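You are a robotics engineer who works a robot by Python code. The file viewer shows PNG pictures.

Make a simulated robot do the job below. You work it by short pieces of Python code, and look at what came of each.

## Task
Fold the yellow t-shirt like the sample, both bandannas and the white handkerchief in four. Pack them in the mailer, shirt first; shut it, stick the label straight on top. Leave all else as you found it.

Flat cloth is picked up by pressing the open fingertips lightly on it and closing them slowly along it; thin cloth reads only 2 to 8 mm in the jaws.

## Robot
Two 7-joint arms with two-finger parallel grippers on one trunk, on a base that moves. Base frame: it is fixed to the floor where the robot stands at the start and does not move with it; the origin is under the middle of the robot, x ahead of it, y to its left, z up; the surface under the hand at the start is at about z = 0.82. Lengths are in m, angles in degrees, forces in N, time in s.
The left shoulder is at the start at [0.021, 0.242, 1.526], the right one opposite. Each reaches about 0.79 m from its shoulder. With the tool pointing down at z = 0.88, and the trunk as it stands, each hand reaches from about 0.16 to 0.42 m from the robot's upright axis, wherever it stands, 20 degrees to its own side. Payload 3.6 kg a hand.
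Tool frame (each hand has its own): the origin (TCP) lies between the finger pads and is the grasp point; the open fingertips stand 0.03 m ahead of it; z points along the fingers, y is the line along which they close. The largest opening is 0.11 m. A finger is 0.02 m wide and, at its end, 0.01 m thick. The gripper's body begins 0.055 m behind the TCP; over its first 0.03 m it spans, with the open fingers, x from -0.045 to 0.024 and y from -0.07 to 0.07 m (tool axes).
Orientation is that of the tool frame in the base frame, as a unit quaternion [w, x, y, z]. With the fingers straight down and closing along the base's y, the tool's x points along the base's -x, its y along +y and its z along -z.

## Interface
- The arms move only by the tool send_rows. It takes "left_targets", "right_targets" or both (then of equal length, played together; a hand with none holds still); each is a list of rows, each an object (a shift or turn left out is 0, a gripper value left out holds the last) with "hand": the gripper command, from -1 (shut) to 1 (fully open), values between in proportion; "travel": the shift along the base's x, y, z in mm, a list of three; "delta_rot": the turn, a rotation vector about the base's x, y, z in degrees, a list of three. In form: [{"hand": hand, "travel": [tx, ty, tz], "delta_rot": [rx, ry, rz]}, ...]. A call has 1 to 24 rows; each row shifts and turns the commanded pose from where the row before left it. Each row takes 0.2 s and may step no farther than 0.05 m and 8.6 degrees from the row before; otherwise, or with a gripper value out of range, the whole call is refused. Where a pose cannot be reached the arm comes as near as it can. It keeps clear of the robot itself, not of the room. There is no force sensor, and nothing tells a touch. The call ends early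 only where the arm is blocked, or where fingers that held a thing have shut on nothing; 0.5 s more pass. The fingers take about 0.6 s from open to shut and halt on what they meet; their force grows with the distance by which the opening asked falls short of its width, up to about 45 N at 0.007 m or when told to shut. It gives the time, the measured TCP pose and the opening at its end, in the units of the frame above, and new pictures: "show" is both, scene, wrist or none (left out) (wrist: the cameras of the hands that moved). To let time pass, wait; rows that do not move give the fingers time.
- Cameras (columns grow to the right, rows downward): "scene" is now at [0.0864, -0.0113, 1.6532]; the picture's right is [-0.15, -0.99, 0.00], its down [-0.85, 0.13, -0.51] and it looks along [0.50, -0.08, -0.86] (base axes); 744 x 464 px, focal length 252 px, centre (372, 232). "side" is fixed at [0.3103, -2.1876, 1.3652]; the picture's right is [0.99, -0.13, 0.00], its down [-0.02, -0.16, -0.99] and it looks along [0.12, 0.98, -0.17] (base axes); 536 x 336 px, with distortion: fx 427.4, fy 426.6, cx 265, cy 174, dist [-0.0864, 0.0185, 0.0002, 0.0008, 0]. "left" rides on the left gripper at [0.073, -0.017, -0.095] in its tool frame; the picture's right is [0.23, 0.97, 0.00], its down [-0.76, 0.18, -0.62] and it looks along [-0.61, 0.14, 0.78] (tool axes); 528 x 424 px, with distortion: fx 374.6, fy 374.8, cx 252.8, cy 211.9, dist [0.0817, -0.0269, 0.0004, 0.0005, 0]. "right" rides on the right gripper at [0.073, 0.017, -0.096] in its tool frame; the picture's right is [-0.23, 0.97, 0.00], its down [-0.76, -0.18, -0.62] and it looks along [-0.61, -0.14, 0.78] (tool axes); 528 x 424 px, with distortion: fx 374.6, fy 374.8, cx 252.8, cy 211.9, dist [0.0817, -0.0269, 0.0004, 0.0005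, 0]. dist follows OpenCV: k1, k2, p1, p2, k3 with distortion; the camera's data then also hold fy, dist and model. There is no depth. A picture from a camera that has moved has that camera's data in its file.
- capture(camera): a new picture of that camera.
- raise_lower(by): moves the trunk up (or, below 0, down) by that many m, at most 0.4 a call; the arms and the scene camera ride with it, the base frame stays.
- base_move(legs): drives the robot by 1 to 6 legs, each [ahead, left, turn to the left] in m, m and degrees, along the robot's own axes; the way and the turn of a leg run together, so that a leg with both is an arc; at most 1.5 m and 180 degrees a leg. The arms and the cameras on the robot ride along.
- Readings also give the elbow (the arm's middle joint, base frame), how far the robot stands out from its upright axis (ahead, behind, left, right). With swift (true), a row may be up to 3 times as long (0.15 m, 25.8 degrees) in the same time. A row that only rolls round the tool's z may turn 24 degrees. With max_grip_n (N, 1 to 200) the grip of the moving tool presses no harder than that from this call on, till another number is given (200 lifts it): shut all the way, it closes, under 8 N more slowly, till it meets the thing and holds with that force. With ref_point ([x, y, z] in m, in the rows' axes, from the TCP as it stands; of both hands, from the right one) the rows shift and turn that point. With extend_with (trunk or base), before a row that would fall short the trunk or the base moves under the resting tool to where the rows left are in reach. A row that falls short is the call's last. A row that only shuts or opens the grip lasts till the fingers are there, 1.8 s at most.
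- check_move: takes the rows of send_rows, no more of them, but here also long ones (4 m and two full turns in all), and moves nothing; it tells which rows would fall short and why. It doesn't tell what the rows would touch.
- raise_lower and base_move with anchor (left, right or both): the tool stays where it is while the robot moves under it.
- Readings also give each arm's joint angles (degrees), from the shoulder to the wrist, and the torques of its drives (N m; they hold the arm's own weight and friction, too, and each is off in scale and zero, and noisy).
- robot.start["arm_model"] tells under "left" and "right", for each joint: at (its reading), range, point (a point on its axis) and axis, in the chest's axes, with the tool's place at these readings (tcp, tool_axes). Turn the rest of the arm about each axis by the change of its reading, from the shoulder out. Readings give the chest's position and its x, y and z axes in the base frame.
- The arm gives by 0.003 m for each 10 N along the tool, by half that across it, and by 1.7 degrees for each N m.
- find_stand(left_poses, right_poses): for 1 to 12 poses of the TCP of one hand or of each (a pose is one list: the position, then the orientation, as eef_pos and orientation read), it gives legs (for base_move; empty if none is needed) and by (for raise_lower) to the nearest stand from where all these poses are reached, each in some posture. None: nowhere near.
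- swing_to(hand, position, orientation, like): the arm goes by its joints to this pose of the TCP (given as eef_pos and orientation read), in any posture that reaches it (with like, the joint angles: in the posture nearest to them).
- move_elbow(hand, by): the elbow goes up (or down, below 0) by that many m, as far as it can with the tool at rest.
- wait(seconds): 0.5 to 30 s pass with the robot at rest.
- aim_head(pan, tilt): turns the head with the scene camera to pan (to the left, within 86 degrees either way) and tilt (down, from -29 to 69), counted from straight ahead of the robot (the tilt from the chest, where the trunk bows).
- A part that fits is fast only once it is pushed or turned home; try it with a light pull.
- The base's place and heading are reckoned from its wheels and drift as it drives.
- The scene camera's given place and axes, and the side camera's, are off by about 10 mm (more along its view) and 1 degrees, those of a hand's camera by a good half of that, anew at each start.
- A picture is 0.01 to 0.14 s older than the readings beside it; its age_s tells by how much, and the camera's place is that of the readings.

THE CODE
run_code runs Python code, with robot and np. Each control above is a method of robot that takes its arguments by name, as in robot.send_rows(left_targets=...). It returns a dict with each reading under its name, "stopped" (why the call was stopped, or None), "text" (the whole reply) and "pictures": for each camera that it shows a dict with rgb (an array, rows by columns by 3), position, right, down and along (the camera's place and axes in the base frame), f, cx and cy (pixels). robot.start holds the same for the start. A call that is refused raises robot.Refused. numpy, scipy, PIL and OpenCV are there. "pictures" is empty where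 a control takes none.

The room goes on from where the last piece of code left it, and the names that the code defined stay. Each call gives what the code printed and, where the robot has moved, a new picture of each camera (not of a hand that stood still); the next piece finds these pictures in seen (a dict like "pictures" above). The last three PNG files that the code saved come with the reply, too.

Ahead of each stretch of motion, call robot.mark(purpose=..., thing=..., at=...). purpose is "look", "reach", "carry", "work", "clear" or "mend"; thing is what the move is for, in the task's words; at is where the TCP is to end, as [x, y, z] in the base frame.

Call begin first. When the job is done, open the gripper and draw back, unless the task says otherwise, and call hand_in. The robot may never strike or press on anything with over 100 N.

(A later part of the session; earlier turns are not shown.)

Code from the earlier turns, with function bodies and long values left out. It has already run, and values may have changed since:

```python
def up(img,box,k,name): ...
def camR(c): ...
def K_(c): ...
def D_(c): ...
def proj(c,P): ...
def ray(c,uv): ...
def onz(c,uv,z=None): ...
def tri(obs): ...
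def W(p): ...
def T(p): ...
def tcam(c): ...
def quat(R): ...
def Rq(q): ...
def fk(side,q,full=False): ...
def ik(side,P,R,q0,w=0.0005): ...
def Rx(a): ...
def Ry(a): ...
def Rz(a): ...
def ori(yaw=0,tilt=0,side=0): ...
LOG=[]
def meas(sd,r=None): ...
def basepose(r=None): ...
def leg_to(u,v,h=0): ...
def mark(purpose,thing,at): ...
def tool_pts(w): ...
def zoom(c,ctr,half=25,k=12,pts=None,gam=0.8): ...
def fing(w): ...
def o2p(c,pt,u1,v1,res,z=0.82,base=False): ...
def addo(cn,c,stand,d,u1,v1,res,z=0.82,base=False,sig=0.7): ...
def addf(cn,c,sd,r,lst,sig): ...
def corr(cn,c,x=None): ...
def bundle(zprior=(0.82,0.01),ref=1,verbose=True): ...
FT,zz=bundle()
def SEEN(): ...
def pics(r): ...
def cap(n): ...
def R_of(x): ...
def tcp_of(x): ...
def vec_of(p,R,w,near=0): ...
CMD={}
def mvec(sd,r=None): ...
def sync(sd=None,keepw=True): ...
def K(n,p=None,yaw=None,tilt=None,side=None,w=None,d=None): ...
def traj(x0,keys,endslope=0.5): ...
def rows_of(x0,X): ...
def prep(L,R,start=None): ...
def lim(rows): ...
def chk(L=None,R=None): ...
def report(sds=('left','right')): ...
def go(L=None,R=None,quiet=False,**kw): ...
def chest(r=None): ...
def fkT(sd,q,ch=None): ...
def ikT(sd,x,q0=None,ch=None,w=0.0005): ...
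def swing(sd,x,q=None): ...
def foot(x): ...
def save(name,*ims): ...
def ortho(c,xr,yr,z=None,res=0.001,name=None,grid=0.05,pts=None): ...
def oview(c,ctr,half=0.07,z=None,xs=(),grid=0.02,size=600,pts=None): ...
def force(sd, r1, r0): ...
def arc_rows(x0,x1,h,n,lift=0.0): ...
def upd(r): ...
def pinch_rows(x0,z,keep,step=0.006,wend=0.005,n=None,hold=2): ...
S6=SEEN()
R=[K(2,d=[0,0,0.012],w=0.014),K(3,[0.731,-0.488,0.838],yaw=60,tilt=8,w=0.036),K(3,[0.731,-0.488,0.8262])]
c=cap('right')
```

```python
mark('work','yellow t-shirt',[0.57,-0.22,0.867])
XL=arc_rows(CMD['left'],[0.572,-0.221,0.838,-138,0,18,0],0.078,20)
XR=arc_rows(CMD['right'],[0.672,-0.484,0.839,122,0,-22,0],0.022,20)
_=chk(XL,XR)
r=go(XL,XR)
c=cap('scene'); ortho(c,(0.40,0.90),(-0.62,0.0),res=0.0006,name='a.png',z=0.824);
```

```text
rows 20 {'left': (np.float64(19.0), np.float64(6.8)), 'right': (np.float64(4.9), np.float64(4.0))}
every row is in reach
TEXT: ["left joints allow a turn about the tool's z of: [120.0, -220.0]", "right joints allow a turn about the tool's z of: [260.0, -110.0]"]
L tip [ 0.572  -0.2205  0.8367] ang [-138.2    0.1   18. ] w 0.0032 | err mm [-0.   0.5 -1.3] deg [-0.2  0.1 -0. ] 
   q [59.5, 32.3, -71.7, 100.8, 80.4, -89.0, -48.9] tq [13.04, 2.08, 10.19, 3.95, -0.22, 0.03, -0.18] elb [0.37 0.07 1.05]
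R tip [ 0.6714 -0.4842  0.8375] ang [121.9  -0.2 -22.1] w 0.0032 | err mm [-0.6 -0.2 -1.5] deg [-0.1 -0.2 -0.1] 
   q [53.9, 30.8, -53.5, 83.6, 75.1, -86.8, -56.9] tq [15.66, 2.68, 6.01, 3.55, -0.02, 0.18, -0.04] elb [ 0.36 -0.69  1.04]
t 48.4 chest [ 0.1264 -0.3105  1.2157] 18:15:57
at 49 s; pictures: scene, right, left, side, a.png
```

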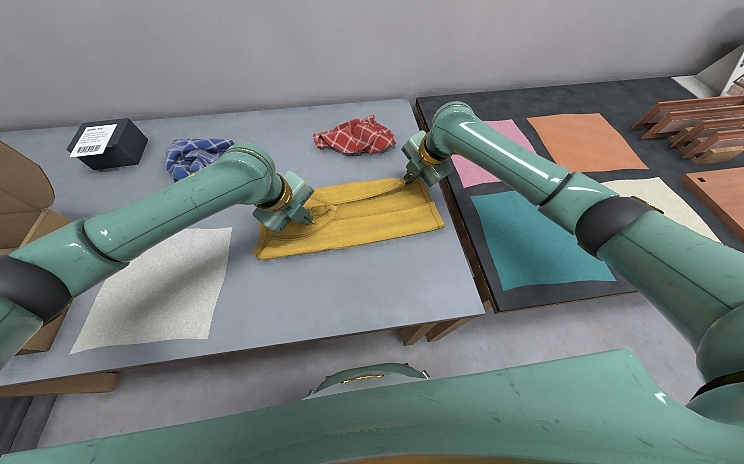

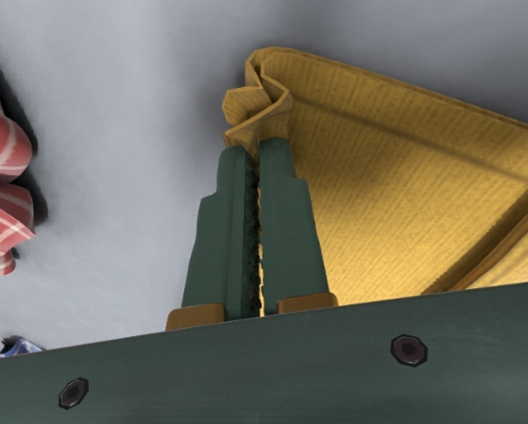

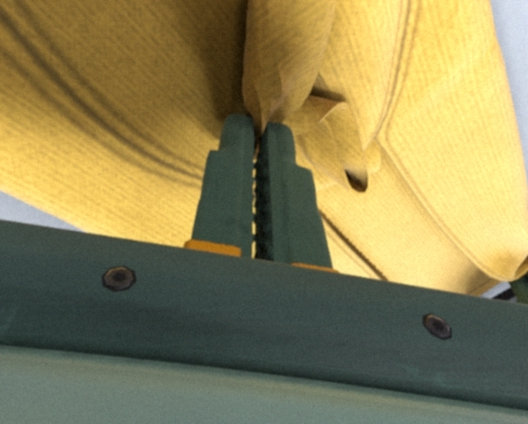

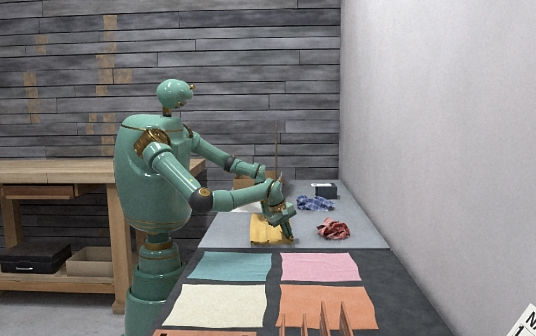

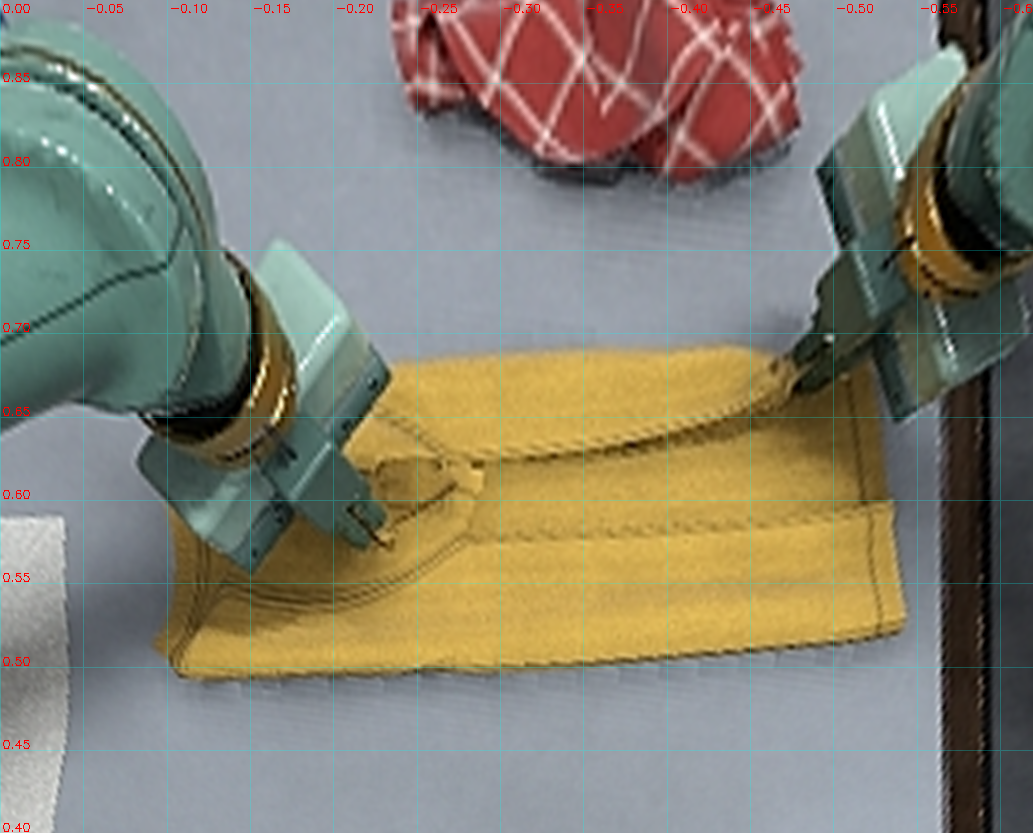

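```python
S7=SEEN()
save('a.png',oview(S7['right'],[0.66,-0.48],half=0.09,xs=[mvec('right')],z=0.827),oview(S7['left'],[0.6,-0.22],half=0.13,xs=[mvec('left')],z=0.827))
save('b.png',zoom(S7['right'],(265,110),half=70,k=5,gam=0.6),zoom(S7['scene'],(410,180),half=35,k=10))
```

```text
at 49 s; pictures: a.png, b.png
```

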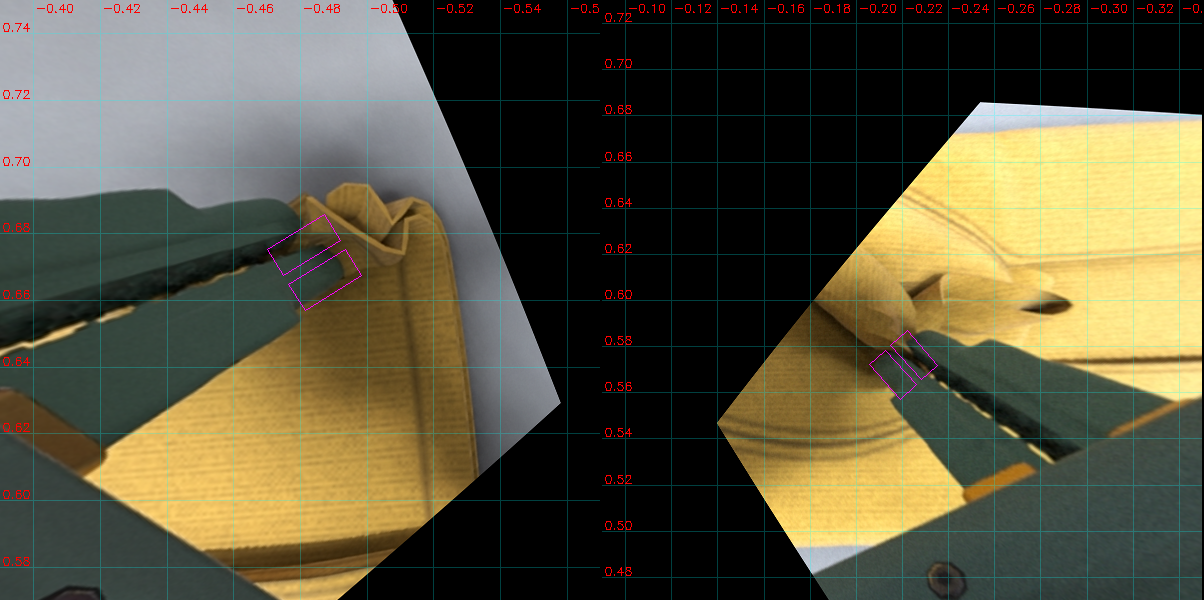

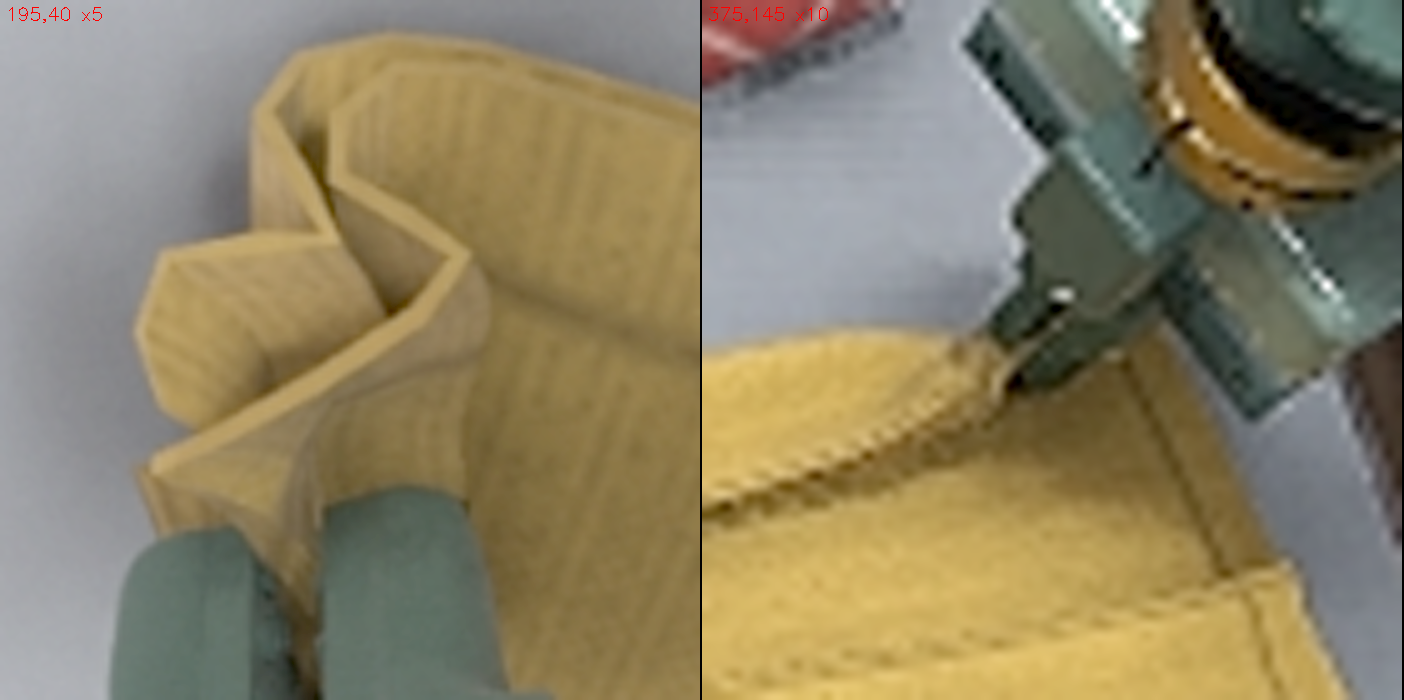

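```python
L=[K(4,[0.563,-0.221,0.839],side=24)]
R=[K(4,[0.649,-0.492,0.841],yaw=112,side=-30)]
r=go(L,R)
c=cap('right'); save('b.png',zoom(c,(265,110),half=90,k=4,gam=0.6))
c=cap('scene'); ortho(c,(0.40,0.90),(-0.62,0.0),res=0.0006,name='a.png',z=0.826);
```

```text
TEXT: ["left joints allow a turn about the tool's z of: [130.0, -250.0]", "right joints allow a turn about the tool's z of: [250.0, -140.0]"]
L tip [ 0.5626 -0.2208  0.8377] ang [-138.1    0.2   23.8] w 0.0032 | err mm [-0.4  0.2 -1.3] deg [-0.1  0.2 -0.2] 
   q [55.5, 36.0, -70.0, 106.2, 74.1, -82.4, -49.9] tq [11.45, 2.64, 9.64, 5.32, -0.22, 0.05, -0.17] elb [0.35 0.09 1.04]
R tip [ 0.6487 -0.4926  0.8404] ang [112.1  -0.1 -30.1] w 0.0032 | err mm [-0.3 -0.6 -0.6] deg [ 0.1 -0.1 -0.1] 
   q [45.7, 36.8, -51.6, 97.5, 62.5, -80.7, -42.6] tq [14.23, 3.48, 6.28, 3.58, -0.1, 0.08, -0.1] elb [ 0.32 -0.72  1.02]
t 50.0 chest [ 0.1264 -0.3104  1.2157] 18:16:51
at 50 s; pictures: scene, right, left, side, b.png, a.png
```

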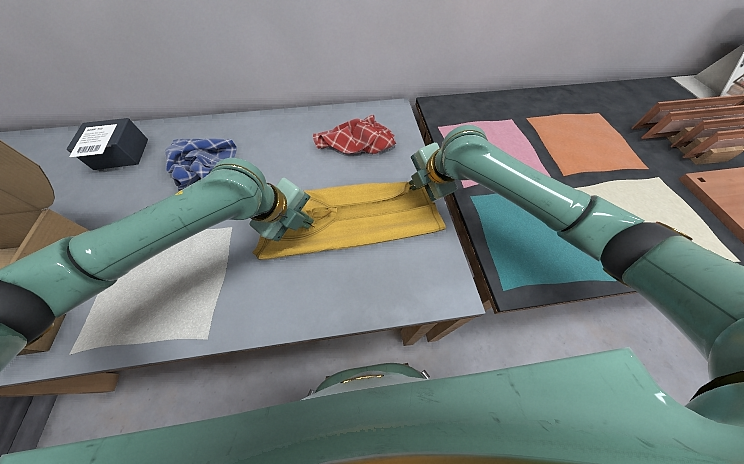

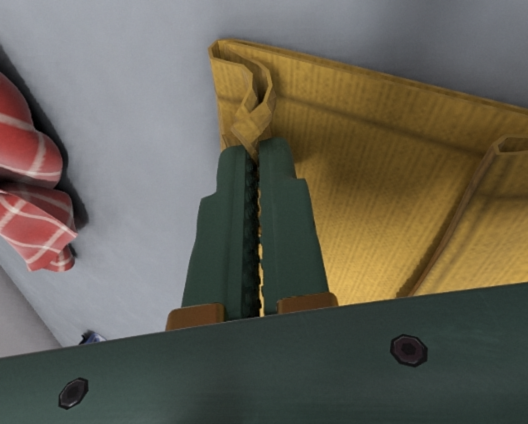

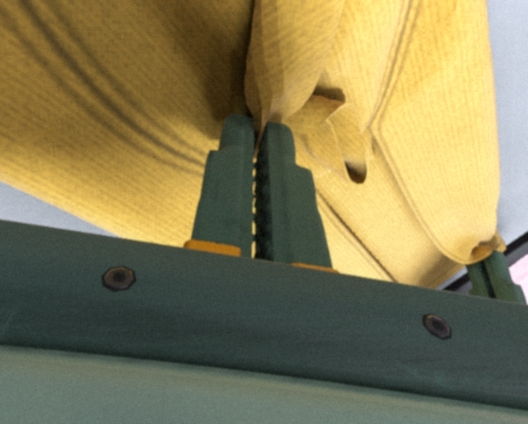

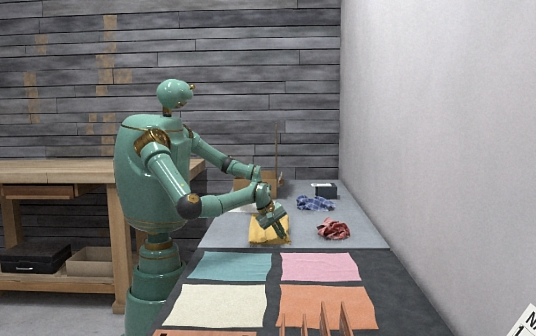

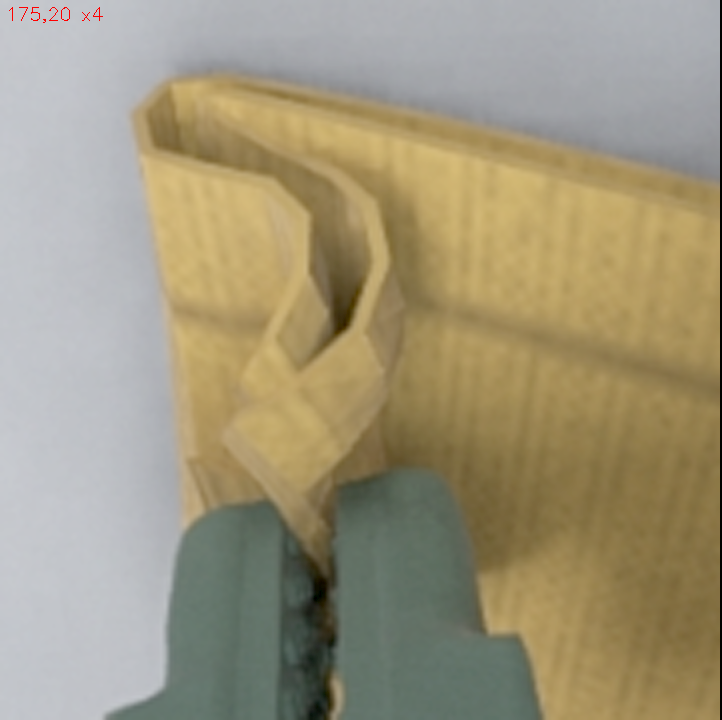

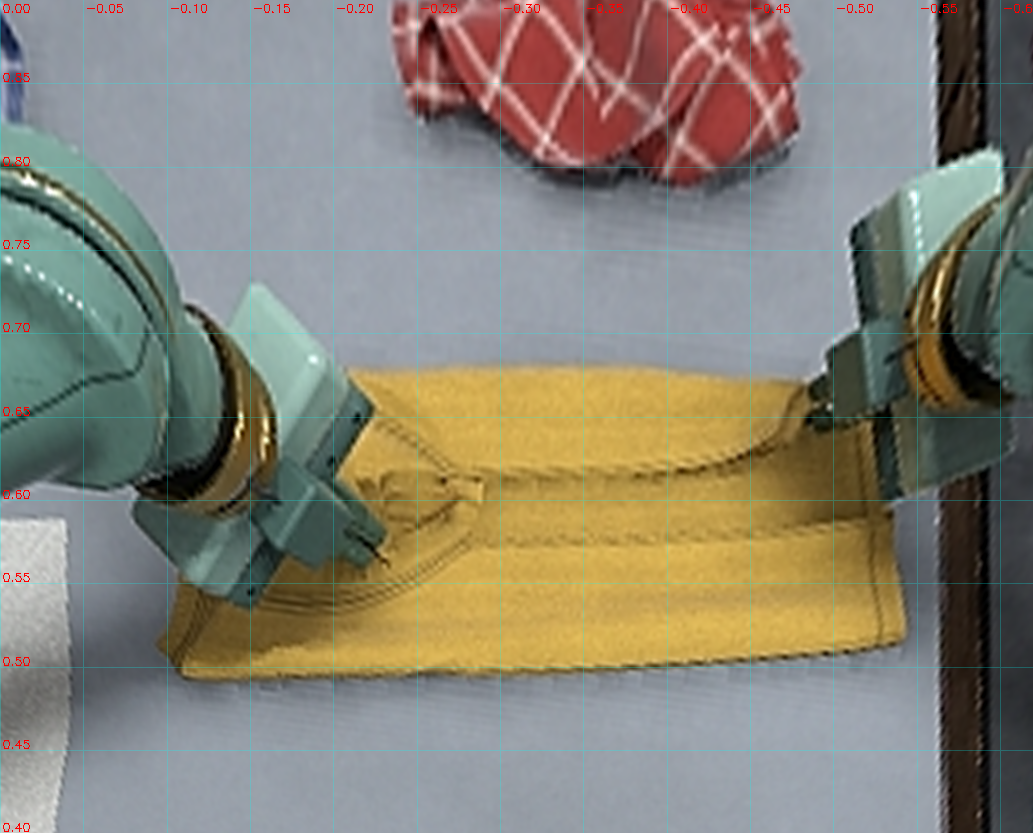

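```python
mark('clear','yellow t-shirt',[0.56,-0.6,0.95])
L=[K(3,[0.553,-0.211,0.848],w=0.028),K(4,[0.528,-0.185,0.885],yaw=-128,side=16,w=0.04),K(11,[0.47,-0.06,0.95],yaw=-65,side=0,w=0.05)]
R=[K(3,[0.636,-0.497,0.851],w=0.028),K(4,[0.603,-0.513,0.885],yaw=100,side=-20,w=0.04),K(11,[0.57,-0.615,0.91],yaw=40,side=0,w=0.045)]
r=go(L,R)
c=cap('scene'); ortho(c,(0.40,0.90),(-0.62,0.0),res=0.0006,name='a.png',z=0.824);
```

```text
TEXT: ["left joints allow a turn about the tool's z of: [230.0, -140.0]", "right joints allow a turn about the tool's z of: [130.0, -230.0]"]
L tip [ 0.4702 -0.0592  0.9494] ang [-64.9   0.1   0.1] w 0.0490 | err mm [ 0.2  0.8 -0.6] deg [0.1 0.1 0.1] 
   q [79.6, 60.2, -78.6, 125.5, 117.4, -112.1, 35.9] tq [9.4, 3.22, 9.92, 1.74, -0.18, -0.1, -0.22] elb [0.32 0.19 1.17]
R tip [ 0.5698 -0.6158  0.9089] ang [39.9 -0.2  0.1] w 0.0461 | err mm [-0.2 -0.8 -1.1] deg [-0.1 -0.2  0.1] 
   q [62.0, 50.8, -56.8, 98.2, 110.8, -120.6, 41.2] tq [14.59, 4.56, 6.88, 2.01, 0.03, -0.07, -0.04] elb [ 0.33 -0.78  1.1 ]
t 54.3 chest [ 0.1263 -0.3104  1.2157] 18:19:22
at 54 s; pictures: scene, right, left, side, a.png
```

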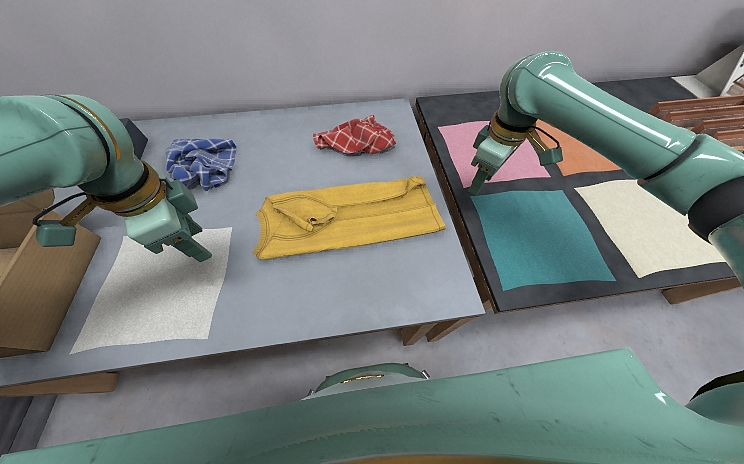

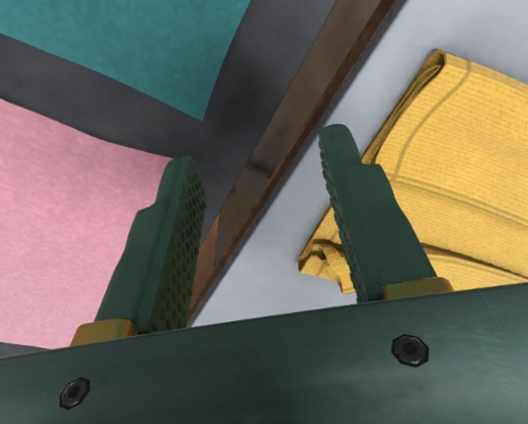

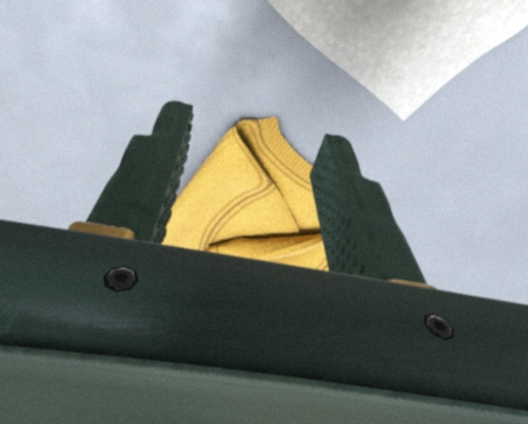

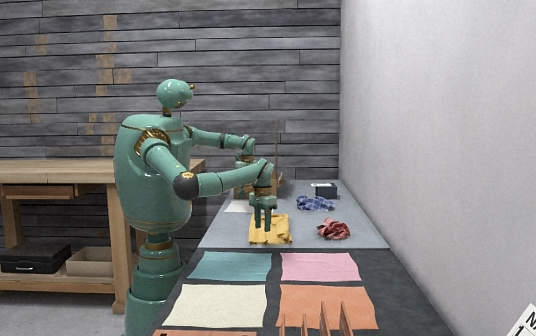

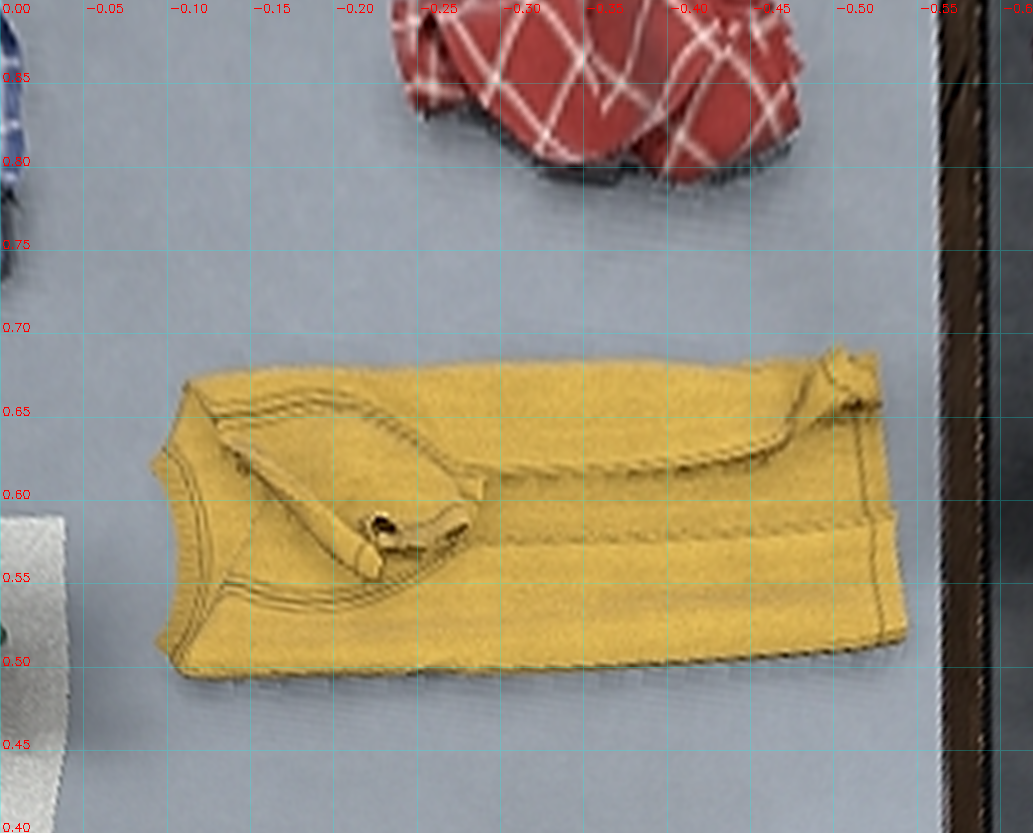

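```python
def base_to(u,v,h=0,anchor=None):
    kw={} if anchor is None else dict(anchor=anchor)
    r=upd(robot.base_move(legs=[leg_to(u,v,h)],**kw)); sync(); print('base',np.round(basepose(),4)); report(); return r
mark('reach','yellow t-shirt',[0.59,-0.51,0.855])
r=base_to(0.082,-0.195)
c=cap('scene'); ortho(c,(0.30,1.0),(-0.62,0.3),res=0.0008,name='a.png',z=0.822,pts=[FT[k] for k in 'GHIJKL']);
c2=cap('right'); save('b.png',oview(c2,[0.62,-0.48],half=0.11,z=0.826,size=900))
```

```text
base [ 0.0758 -0.1928  0.    ]
L tip [0.4704 0.0532 0.949 ] ang [-65.1   0.2  -0. ] w 0.0490 | err mm [0. 0. 0.] deg [0. 0. 0.] 
   q [79.5, 60.2, -78.6, 125.5, 117.3, -112.1, 35.9] tq [9.87, 2.69, 10.13, 1.73, -0.21, -0.08, -0.16] elb [0.32 0.3  1.16]
R tip [ 0.5693 -0.5036  0.9092] ang [39.8 -0.4 -0. ] w 0.0461 | err mm [0. 0. 0.] deg [0. 0. 0.] 
   q [62.0, 50.8, -56.8, 98.2, 110.8, -120.6, 41.1] tq [14.14, 4.29, 6.76, 2.1, 0.06, -0.15, 0.0] elb [ 0.33 -0.67  1.1 ]
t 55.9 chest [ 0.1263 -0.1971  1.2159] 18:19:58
at 56 s; pictures: scene, right, left, side, a.png, b.png
```

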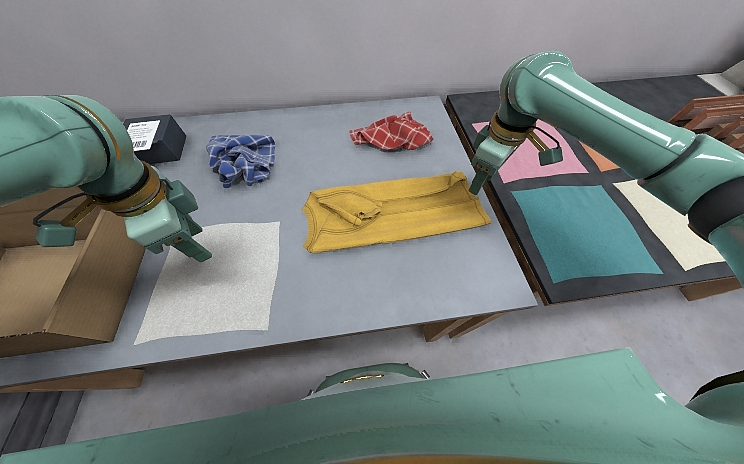

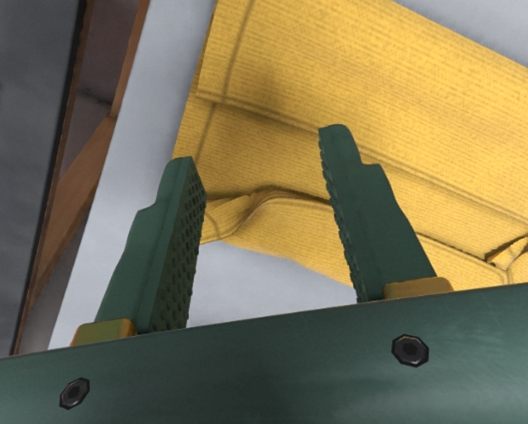

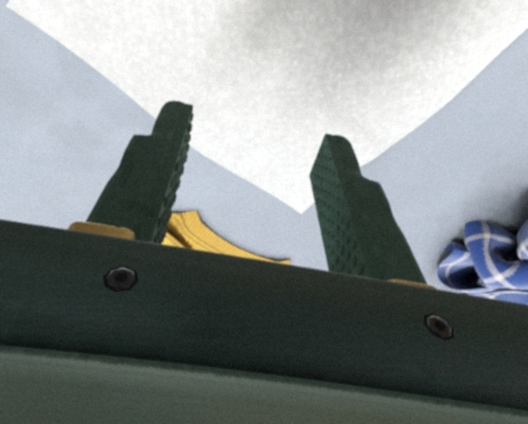

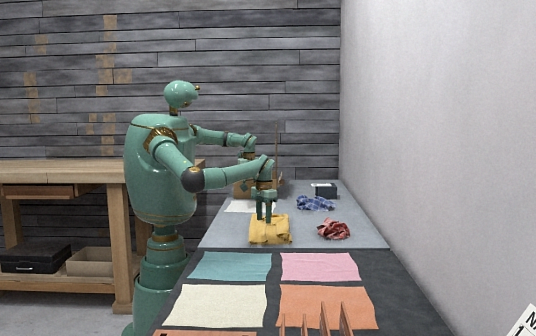

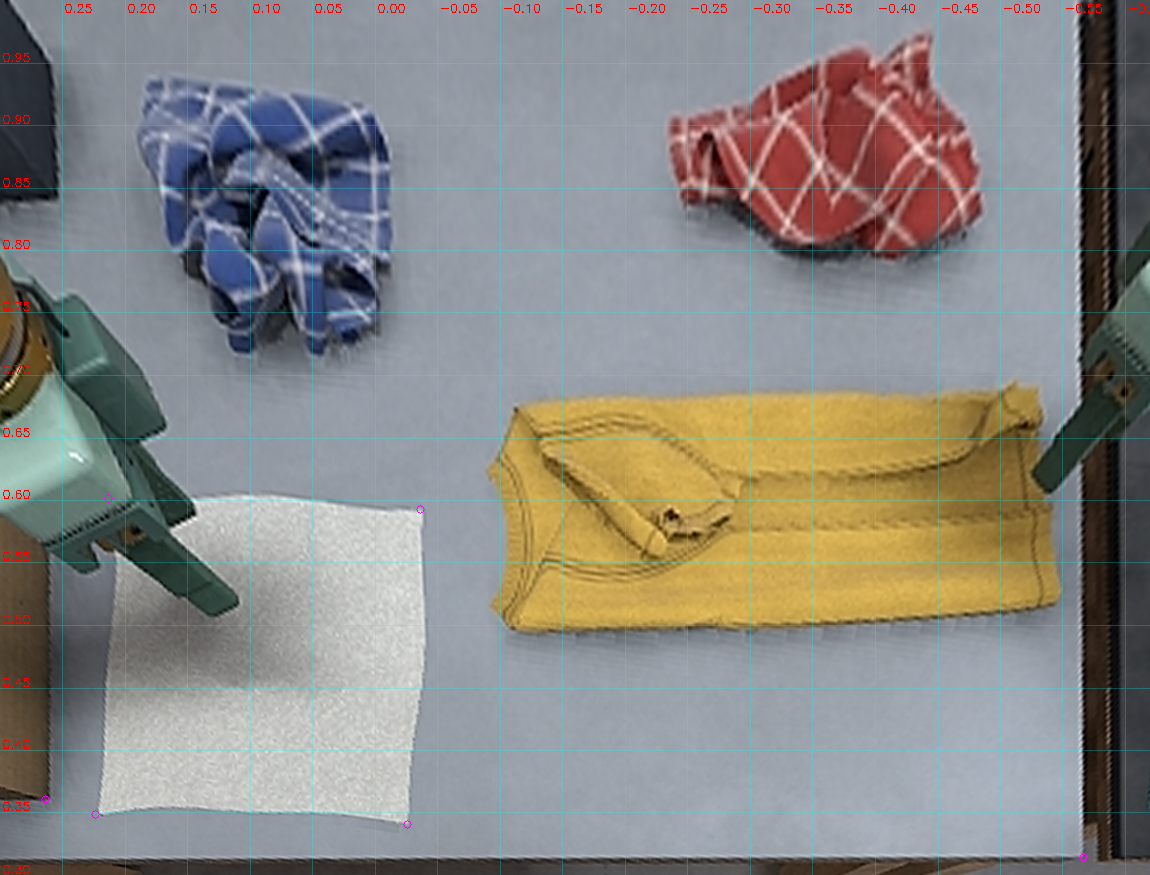

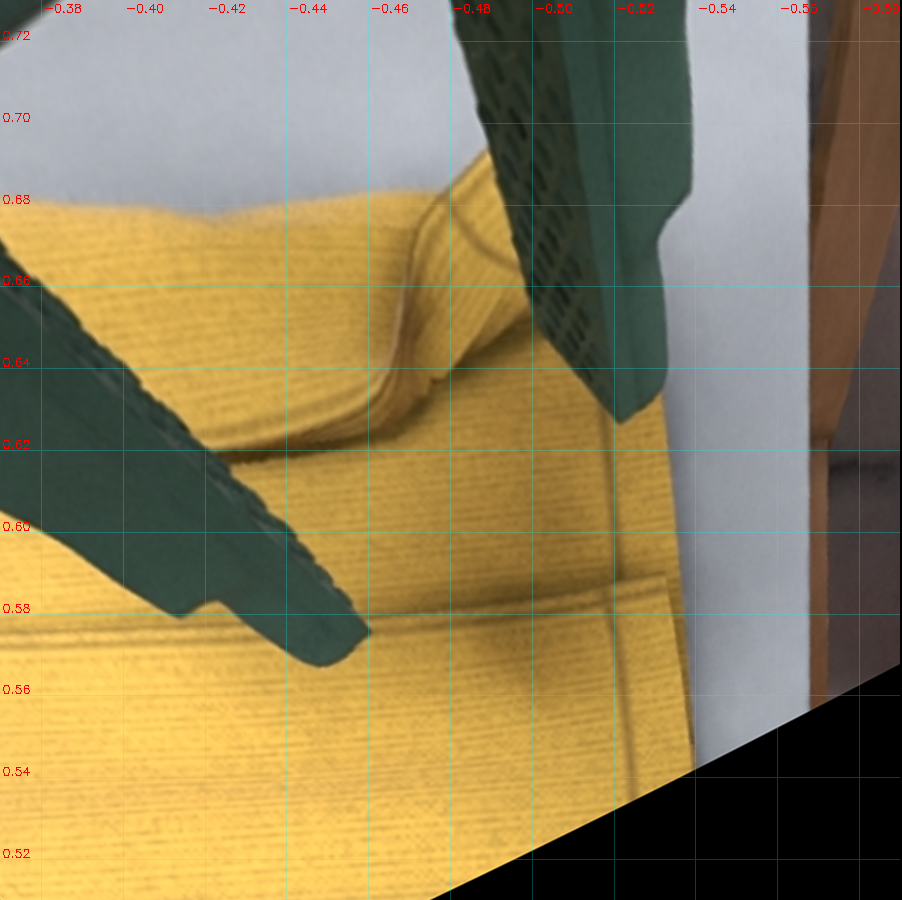

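```python
mark('mend','yellow t-shirt',[0.62,-0.52,0.865])
R=[K(6,[0.695,-0.487,0.862],yaw=14,tilt=10,side=0,w=0.014),K(3,[0.708,-0.486,0.837]),K(5,[0.66,-0.503,0.8365],tilt=6),K(4,[0.617,-0.519,0.836],yaw=8,tilt=2),K(4,[0.597,-0.508,0.853],yaw=4,tilt=0,w=0.044)]
_=chk(None,R)
r=go(None,R)
c=cap('scene'); ortho(c,(0.40,0.80),(-0.62,0.0),res=0.0006,name='a.png',z=0.824);
c2=cap('right'); save('b.png',oview(c2,[0.61,-0.49],half=0.09,z=0.826,size=800,xs=[mvec('right')]))
```

```text
rows 22 {'right': (np.float64(27.1), np.float64(6.4))}
every row is in reach
TEXT: ["right joints allow a turn about the tool's z of: [110.0, -240.0]"]
R tip [ 0.5964 -0.5089  0.8532] ang [3.9 0.2 0.2] w 0.0443 | err mm [-0.6 -0.9  0.2] deg [-0.1  0.2  0.2] 
   q [58.1, 45.2, -56.4, 86.7, 100.1, -111.8, 65.5] tq [15.3, 4.21, 6.4, 2.66, 0.13, -0.1, -0.02] elb [ 0.34 -0.64  1.08]
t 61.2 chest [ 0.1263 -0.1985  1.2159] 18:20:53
at 61 s; pictures: scene, right, side, a.png, b.png
```

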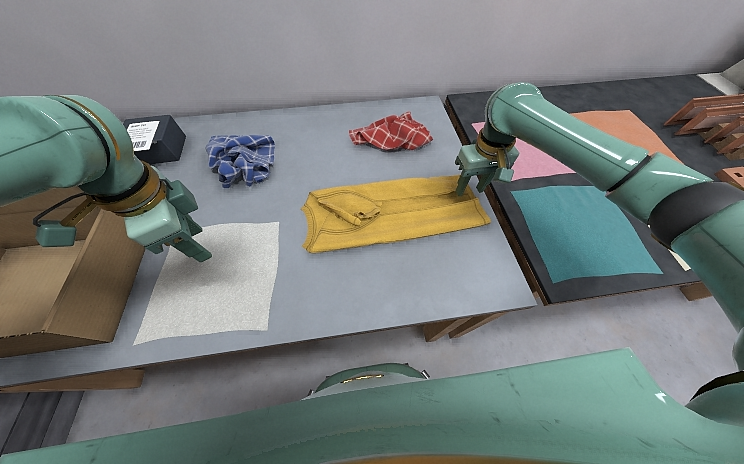

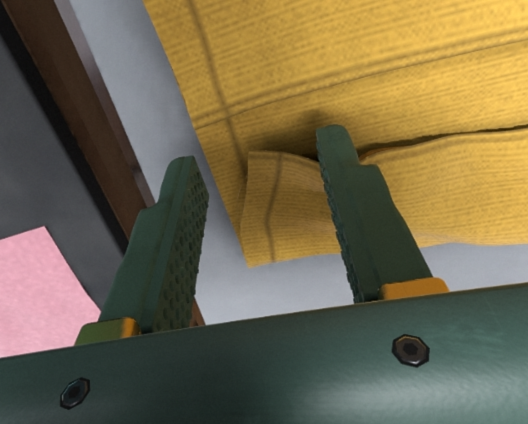

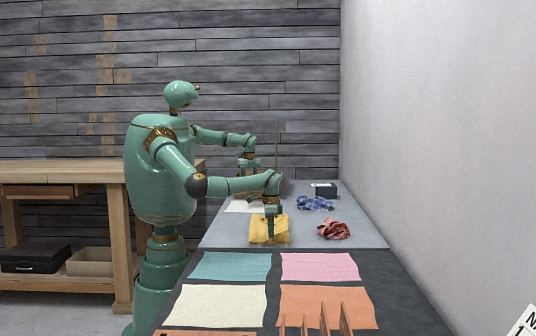

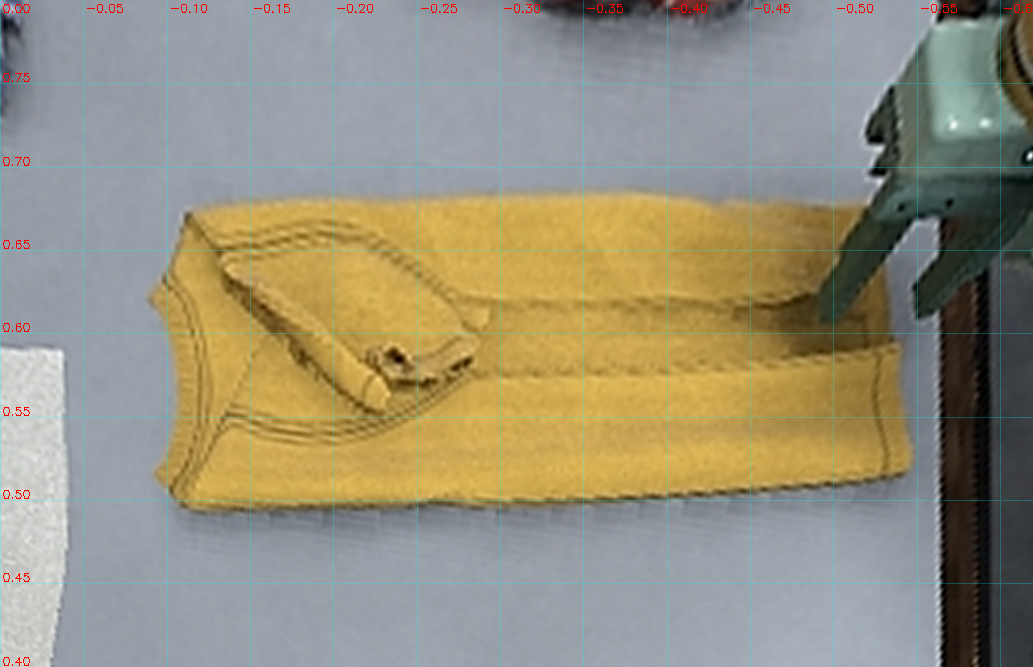

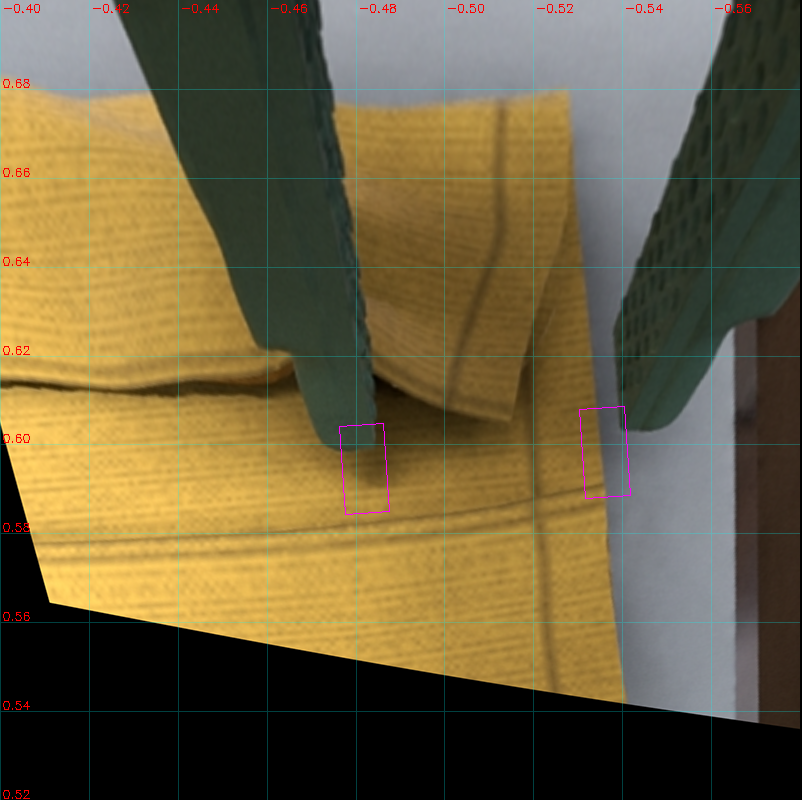

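```python
mark('work','yellow t-shirt',[0.584,-0.505,0.856])
R=[K(5,[0.584,-0.5055,0.8255],yaw=5,w=0.046)]
L=[K(7,[0.618,-0.225,0.866],yaw=-25,tilt=14,side=0,w=0.026),K(3,[0.628,-0.243,0.834],yaw=-20),K(6,[0.565,-0.222,0.833],tilt=9),K(3,[0.525,-0.205,0.834],tilt=5),K(5,[0.49,-0.10,0.90],tilt=0,w=0.04)]
_=chk(L,R)
r=go(L,R)
c=cap('scene'); ortho(c,(0.40,0.80),(-0.62,0.0),res=0.0006,name='a.png',z=0.824);
```

```text
rows 24 {'left': (np.float64(59.3), np.float64(7.7)), 'right': (np.float64(7.6), np.float64(0.2))}
every row is in reach
Traceback (most recent call last):
  File "code35", line 6, in <module>
    r=go(L,R)
  File "code10", line 66, in go
    assert all(a<=50*f and b<=8.6*f for a,b in lm.values()),lm
           ~~~^^^^^^^^^^^^^^^^^^^^^^^^^^^^^^^^^^^^^^^^^^^^^
AssertionError: {'left': (np.float64(59.3), np.float64(7.7)), 'right': (np.float64(7.6), np.float64(0.2))}
at 61 s; pictures: scene, side
```

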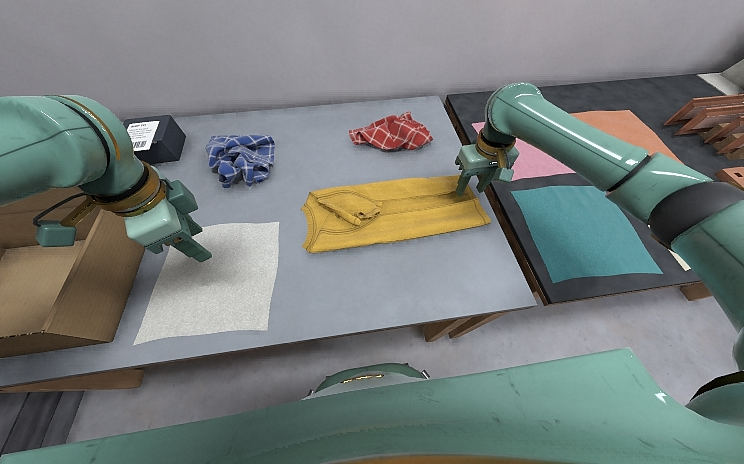

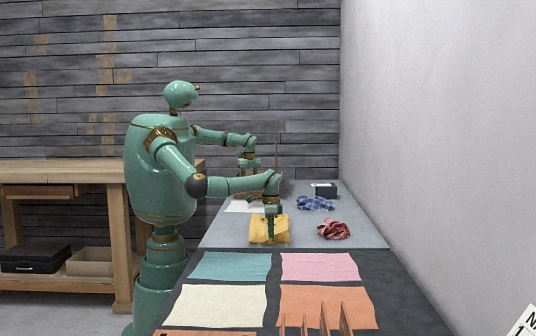

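```python
for k,n in zip(L,(9,3,5,3,4)): k['n']=n
r=go(L,R)
c=cap('scene'); ortho(c,(0.40,0.80),(-0.62,0.0),res=0.0006,name='a.png',z=0.824);
```

```text
TEXT: ["left joints allow a turn about the tool's z of: [290.0, -80.0]", "right joints allow a turn about the tool's z of: [110.0, -230.0]"]
L tip [ 0.4894 -0.1013  0.9   ] ang [-19.9   0.2   0.1] w 0.0400 | err mm [-0.6 -1.3  0. ] deg [0.1 0.2 0.1] 
   q [78.9, 31.1, -86.8, 112.3, 108.5, -109.5, 96.2] tq [13.51, -0.35, 10.02, 2.26, -0.09, -0.23, -0.18] elb [0.41 0.18 1.13]
R tip [ 0.5839 -0.5064  0.8268] ang [4.9 0.2 0.2] w 0.0443 | err mm [-0.1 -0.9  1.3] deg [-0.1  0.2  0.2] 
   q [54.4, 45.5, -56.6, 87.8, 96.1, -107.7, 63.4] tq [12.4, 4.16, 5.36, 2.16, 0.24, -0.15, 0.03] elb [ 0.33 -0.65  1.07]
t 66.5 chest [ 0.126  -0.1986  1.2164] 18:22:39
at 66 s; pictures: scene, right, left, side, a.png
```

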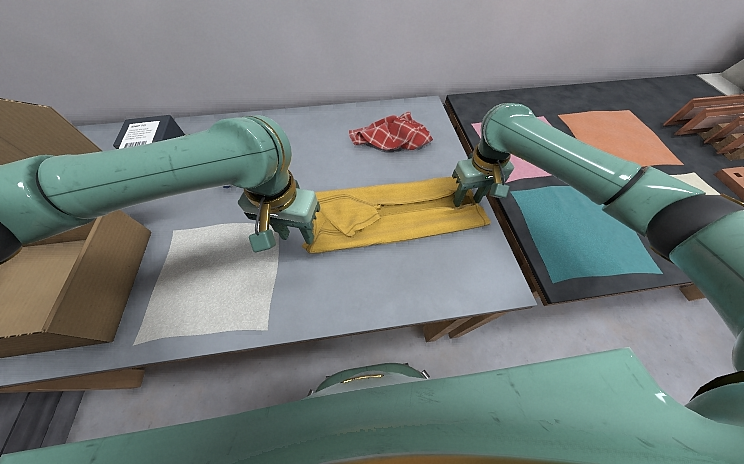

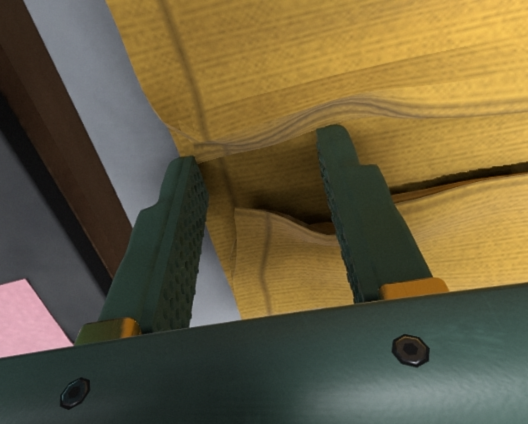

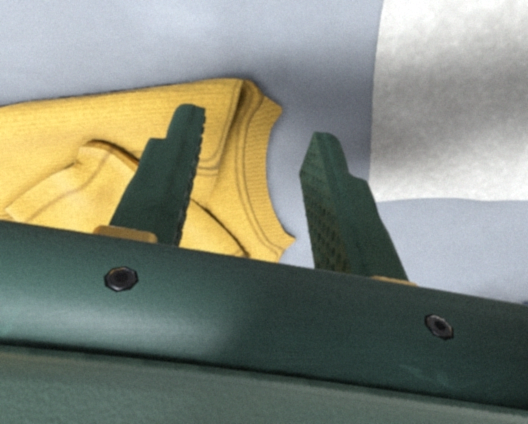

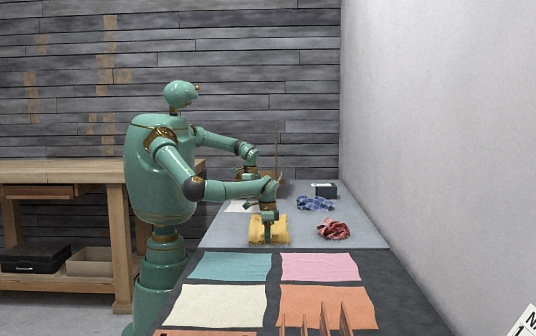

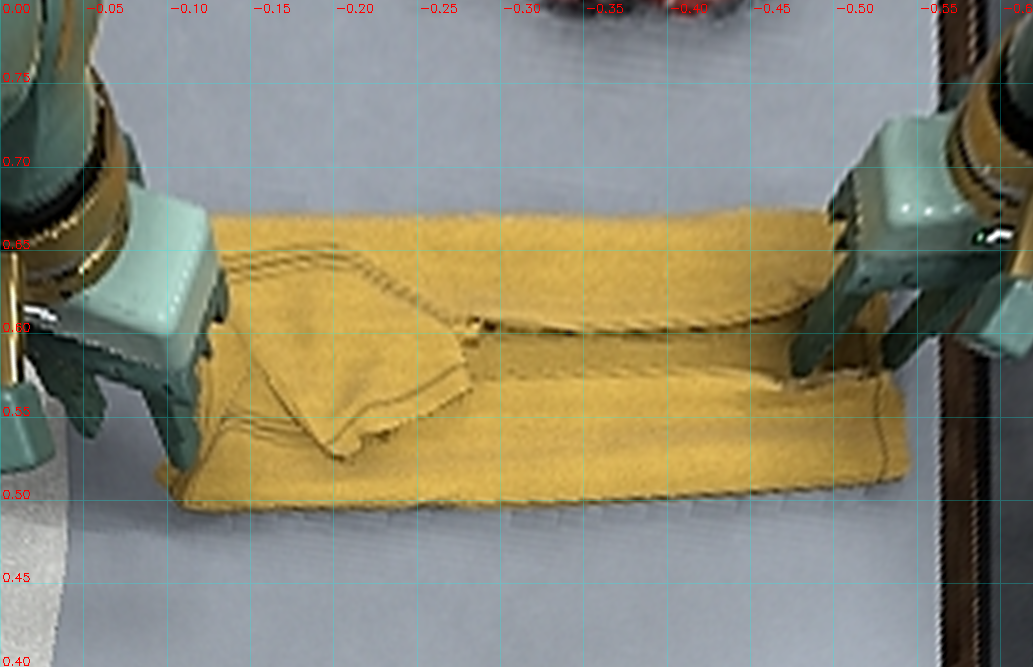

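```python
mark('work','yellow t-shirt',[0.573,-0.16,0.872])
XR=pinch_rows(CMD['right'],0.8255,[0,1,0],n=5,hold=1)
r=go([K(8,[0.46,0.085,0.93],yaw=-10,w=0.05)],XR)
```

```text
TEXT: ["left joints allow a turn about the tool's z of: [280.0, -90.0]", "right joints allow a turn about the tool's z of: [100.0, -240.0]"]
L tip [0.4591 0.0831 0.9303] ang [-10.  -0.   0.] w 0.0497 | err mm [-0.9 -1.9  0.3] deg [ 0. -0.  0.] 
   q [78.9, 66.5, -82.3, 126.7, 112.1, -105.4, 83.3] tq [9.71, 2.69, 9.61, 1.51, -0.11, -0.21, -0.06] elb [0.29 0.32 1.17]
R tip [ 0.5815 -0.4857  0.827 ] ang [5.  0.3 0.2] w 0.0047 | err mm [-0.7 -0.7  1.5] deg [0.  0.3 0.2] 
   q [54.8, 43.9, -57.7, 89.3, 95.8, -108.5, 66.6] tq [13.18, 3.41, 5.63, 2.19, 0.22, 0.03, -0.03] elb [ 0.33 -0.64  1.06]
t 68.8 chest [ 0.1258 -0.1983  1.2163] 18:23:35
at 69 s; pictures: scene, right, left, side
```

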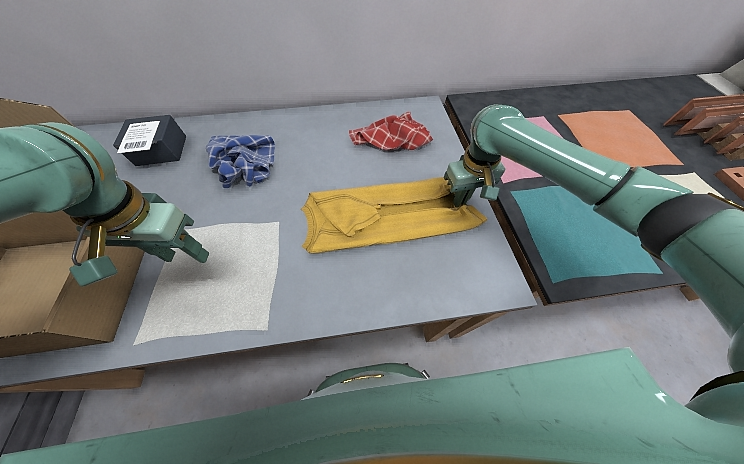

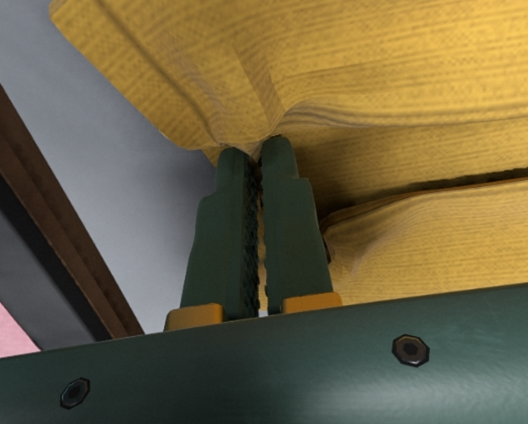

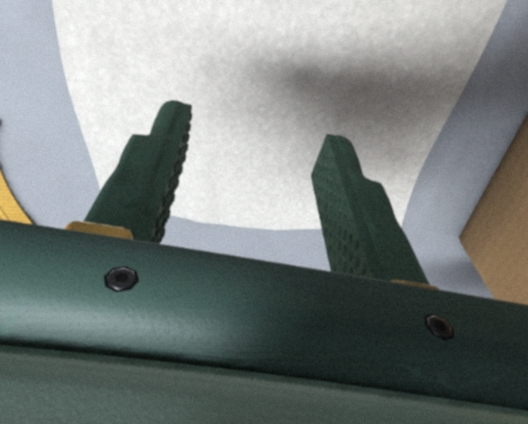

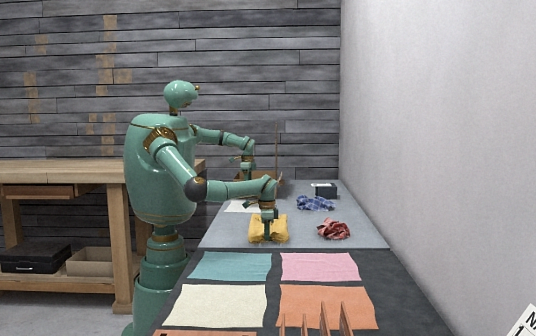

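```python
XR=arc_rows(CMD['right'],[0.574,-0.172,0.850,-1,0,-23,0],0.112,18)
_=chk(None,XR)
r=go(None,XR)
c=cap('scene'); ortho(c,(0.40,0.80),(-0.5,0.05),res=0.0005,name='a.png',z=0.826);
```

```text
rows 18 {'right': (np.float64(32.0), np.float64(1.6))}
every row is in reach
TEXT: ["right joints allow a turn about the tool's z of: [70.0, -280.0]"]
R tip [ 0.5734 -0.1724  0.8497] ang [ -1.1   0.3 -22.9] w 0.0043 | err mm [-0.6 -0.4 -0.3] deg [-0.1  0.3  0.1] 
   q [75.0, -16.7, -86.7, 43.9, 102.9, -127.4, 107.8] tq [16.72, -3.12, 4.12, 2.02, -0.11, -0.25, 0.04] elb [ 0.42 -0.32  1.11]
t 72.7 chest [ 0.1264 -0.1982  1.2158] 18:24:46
at 73 s; pictures: scene, right, side, a.png
```

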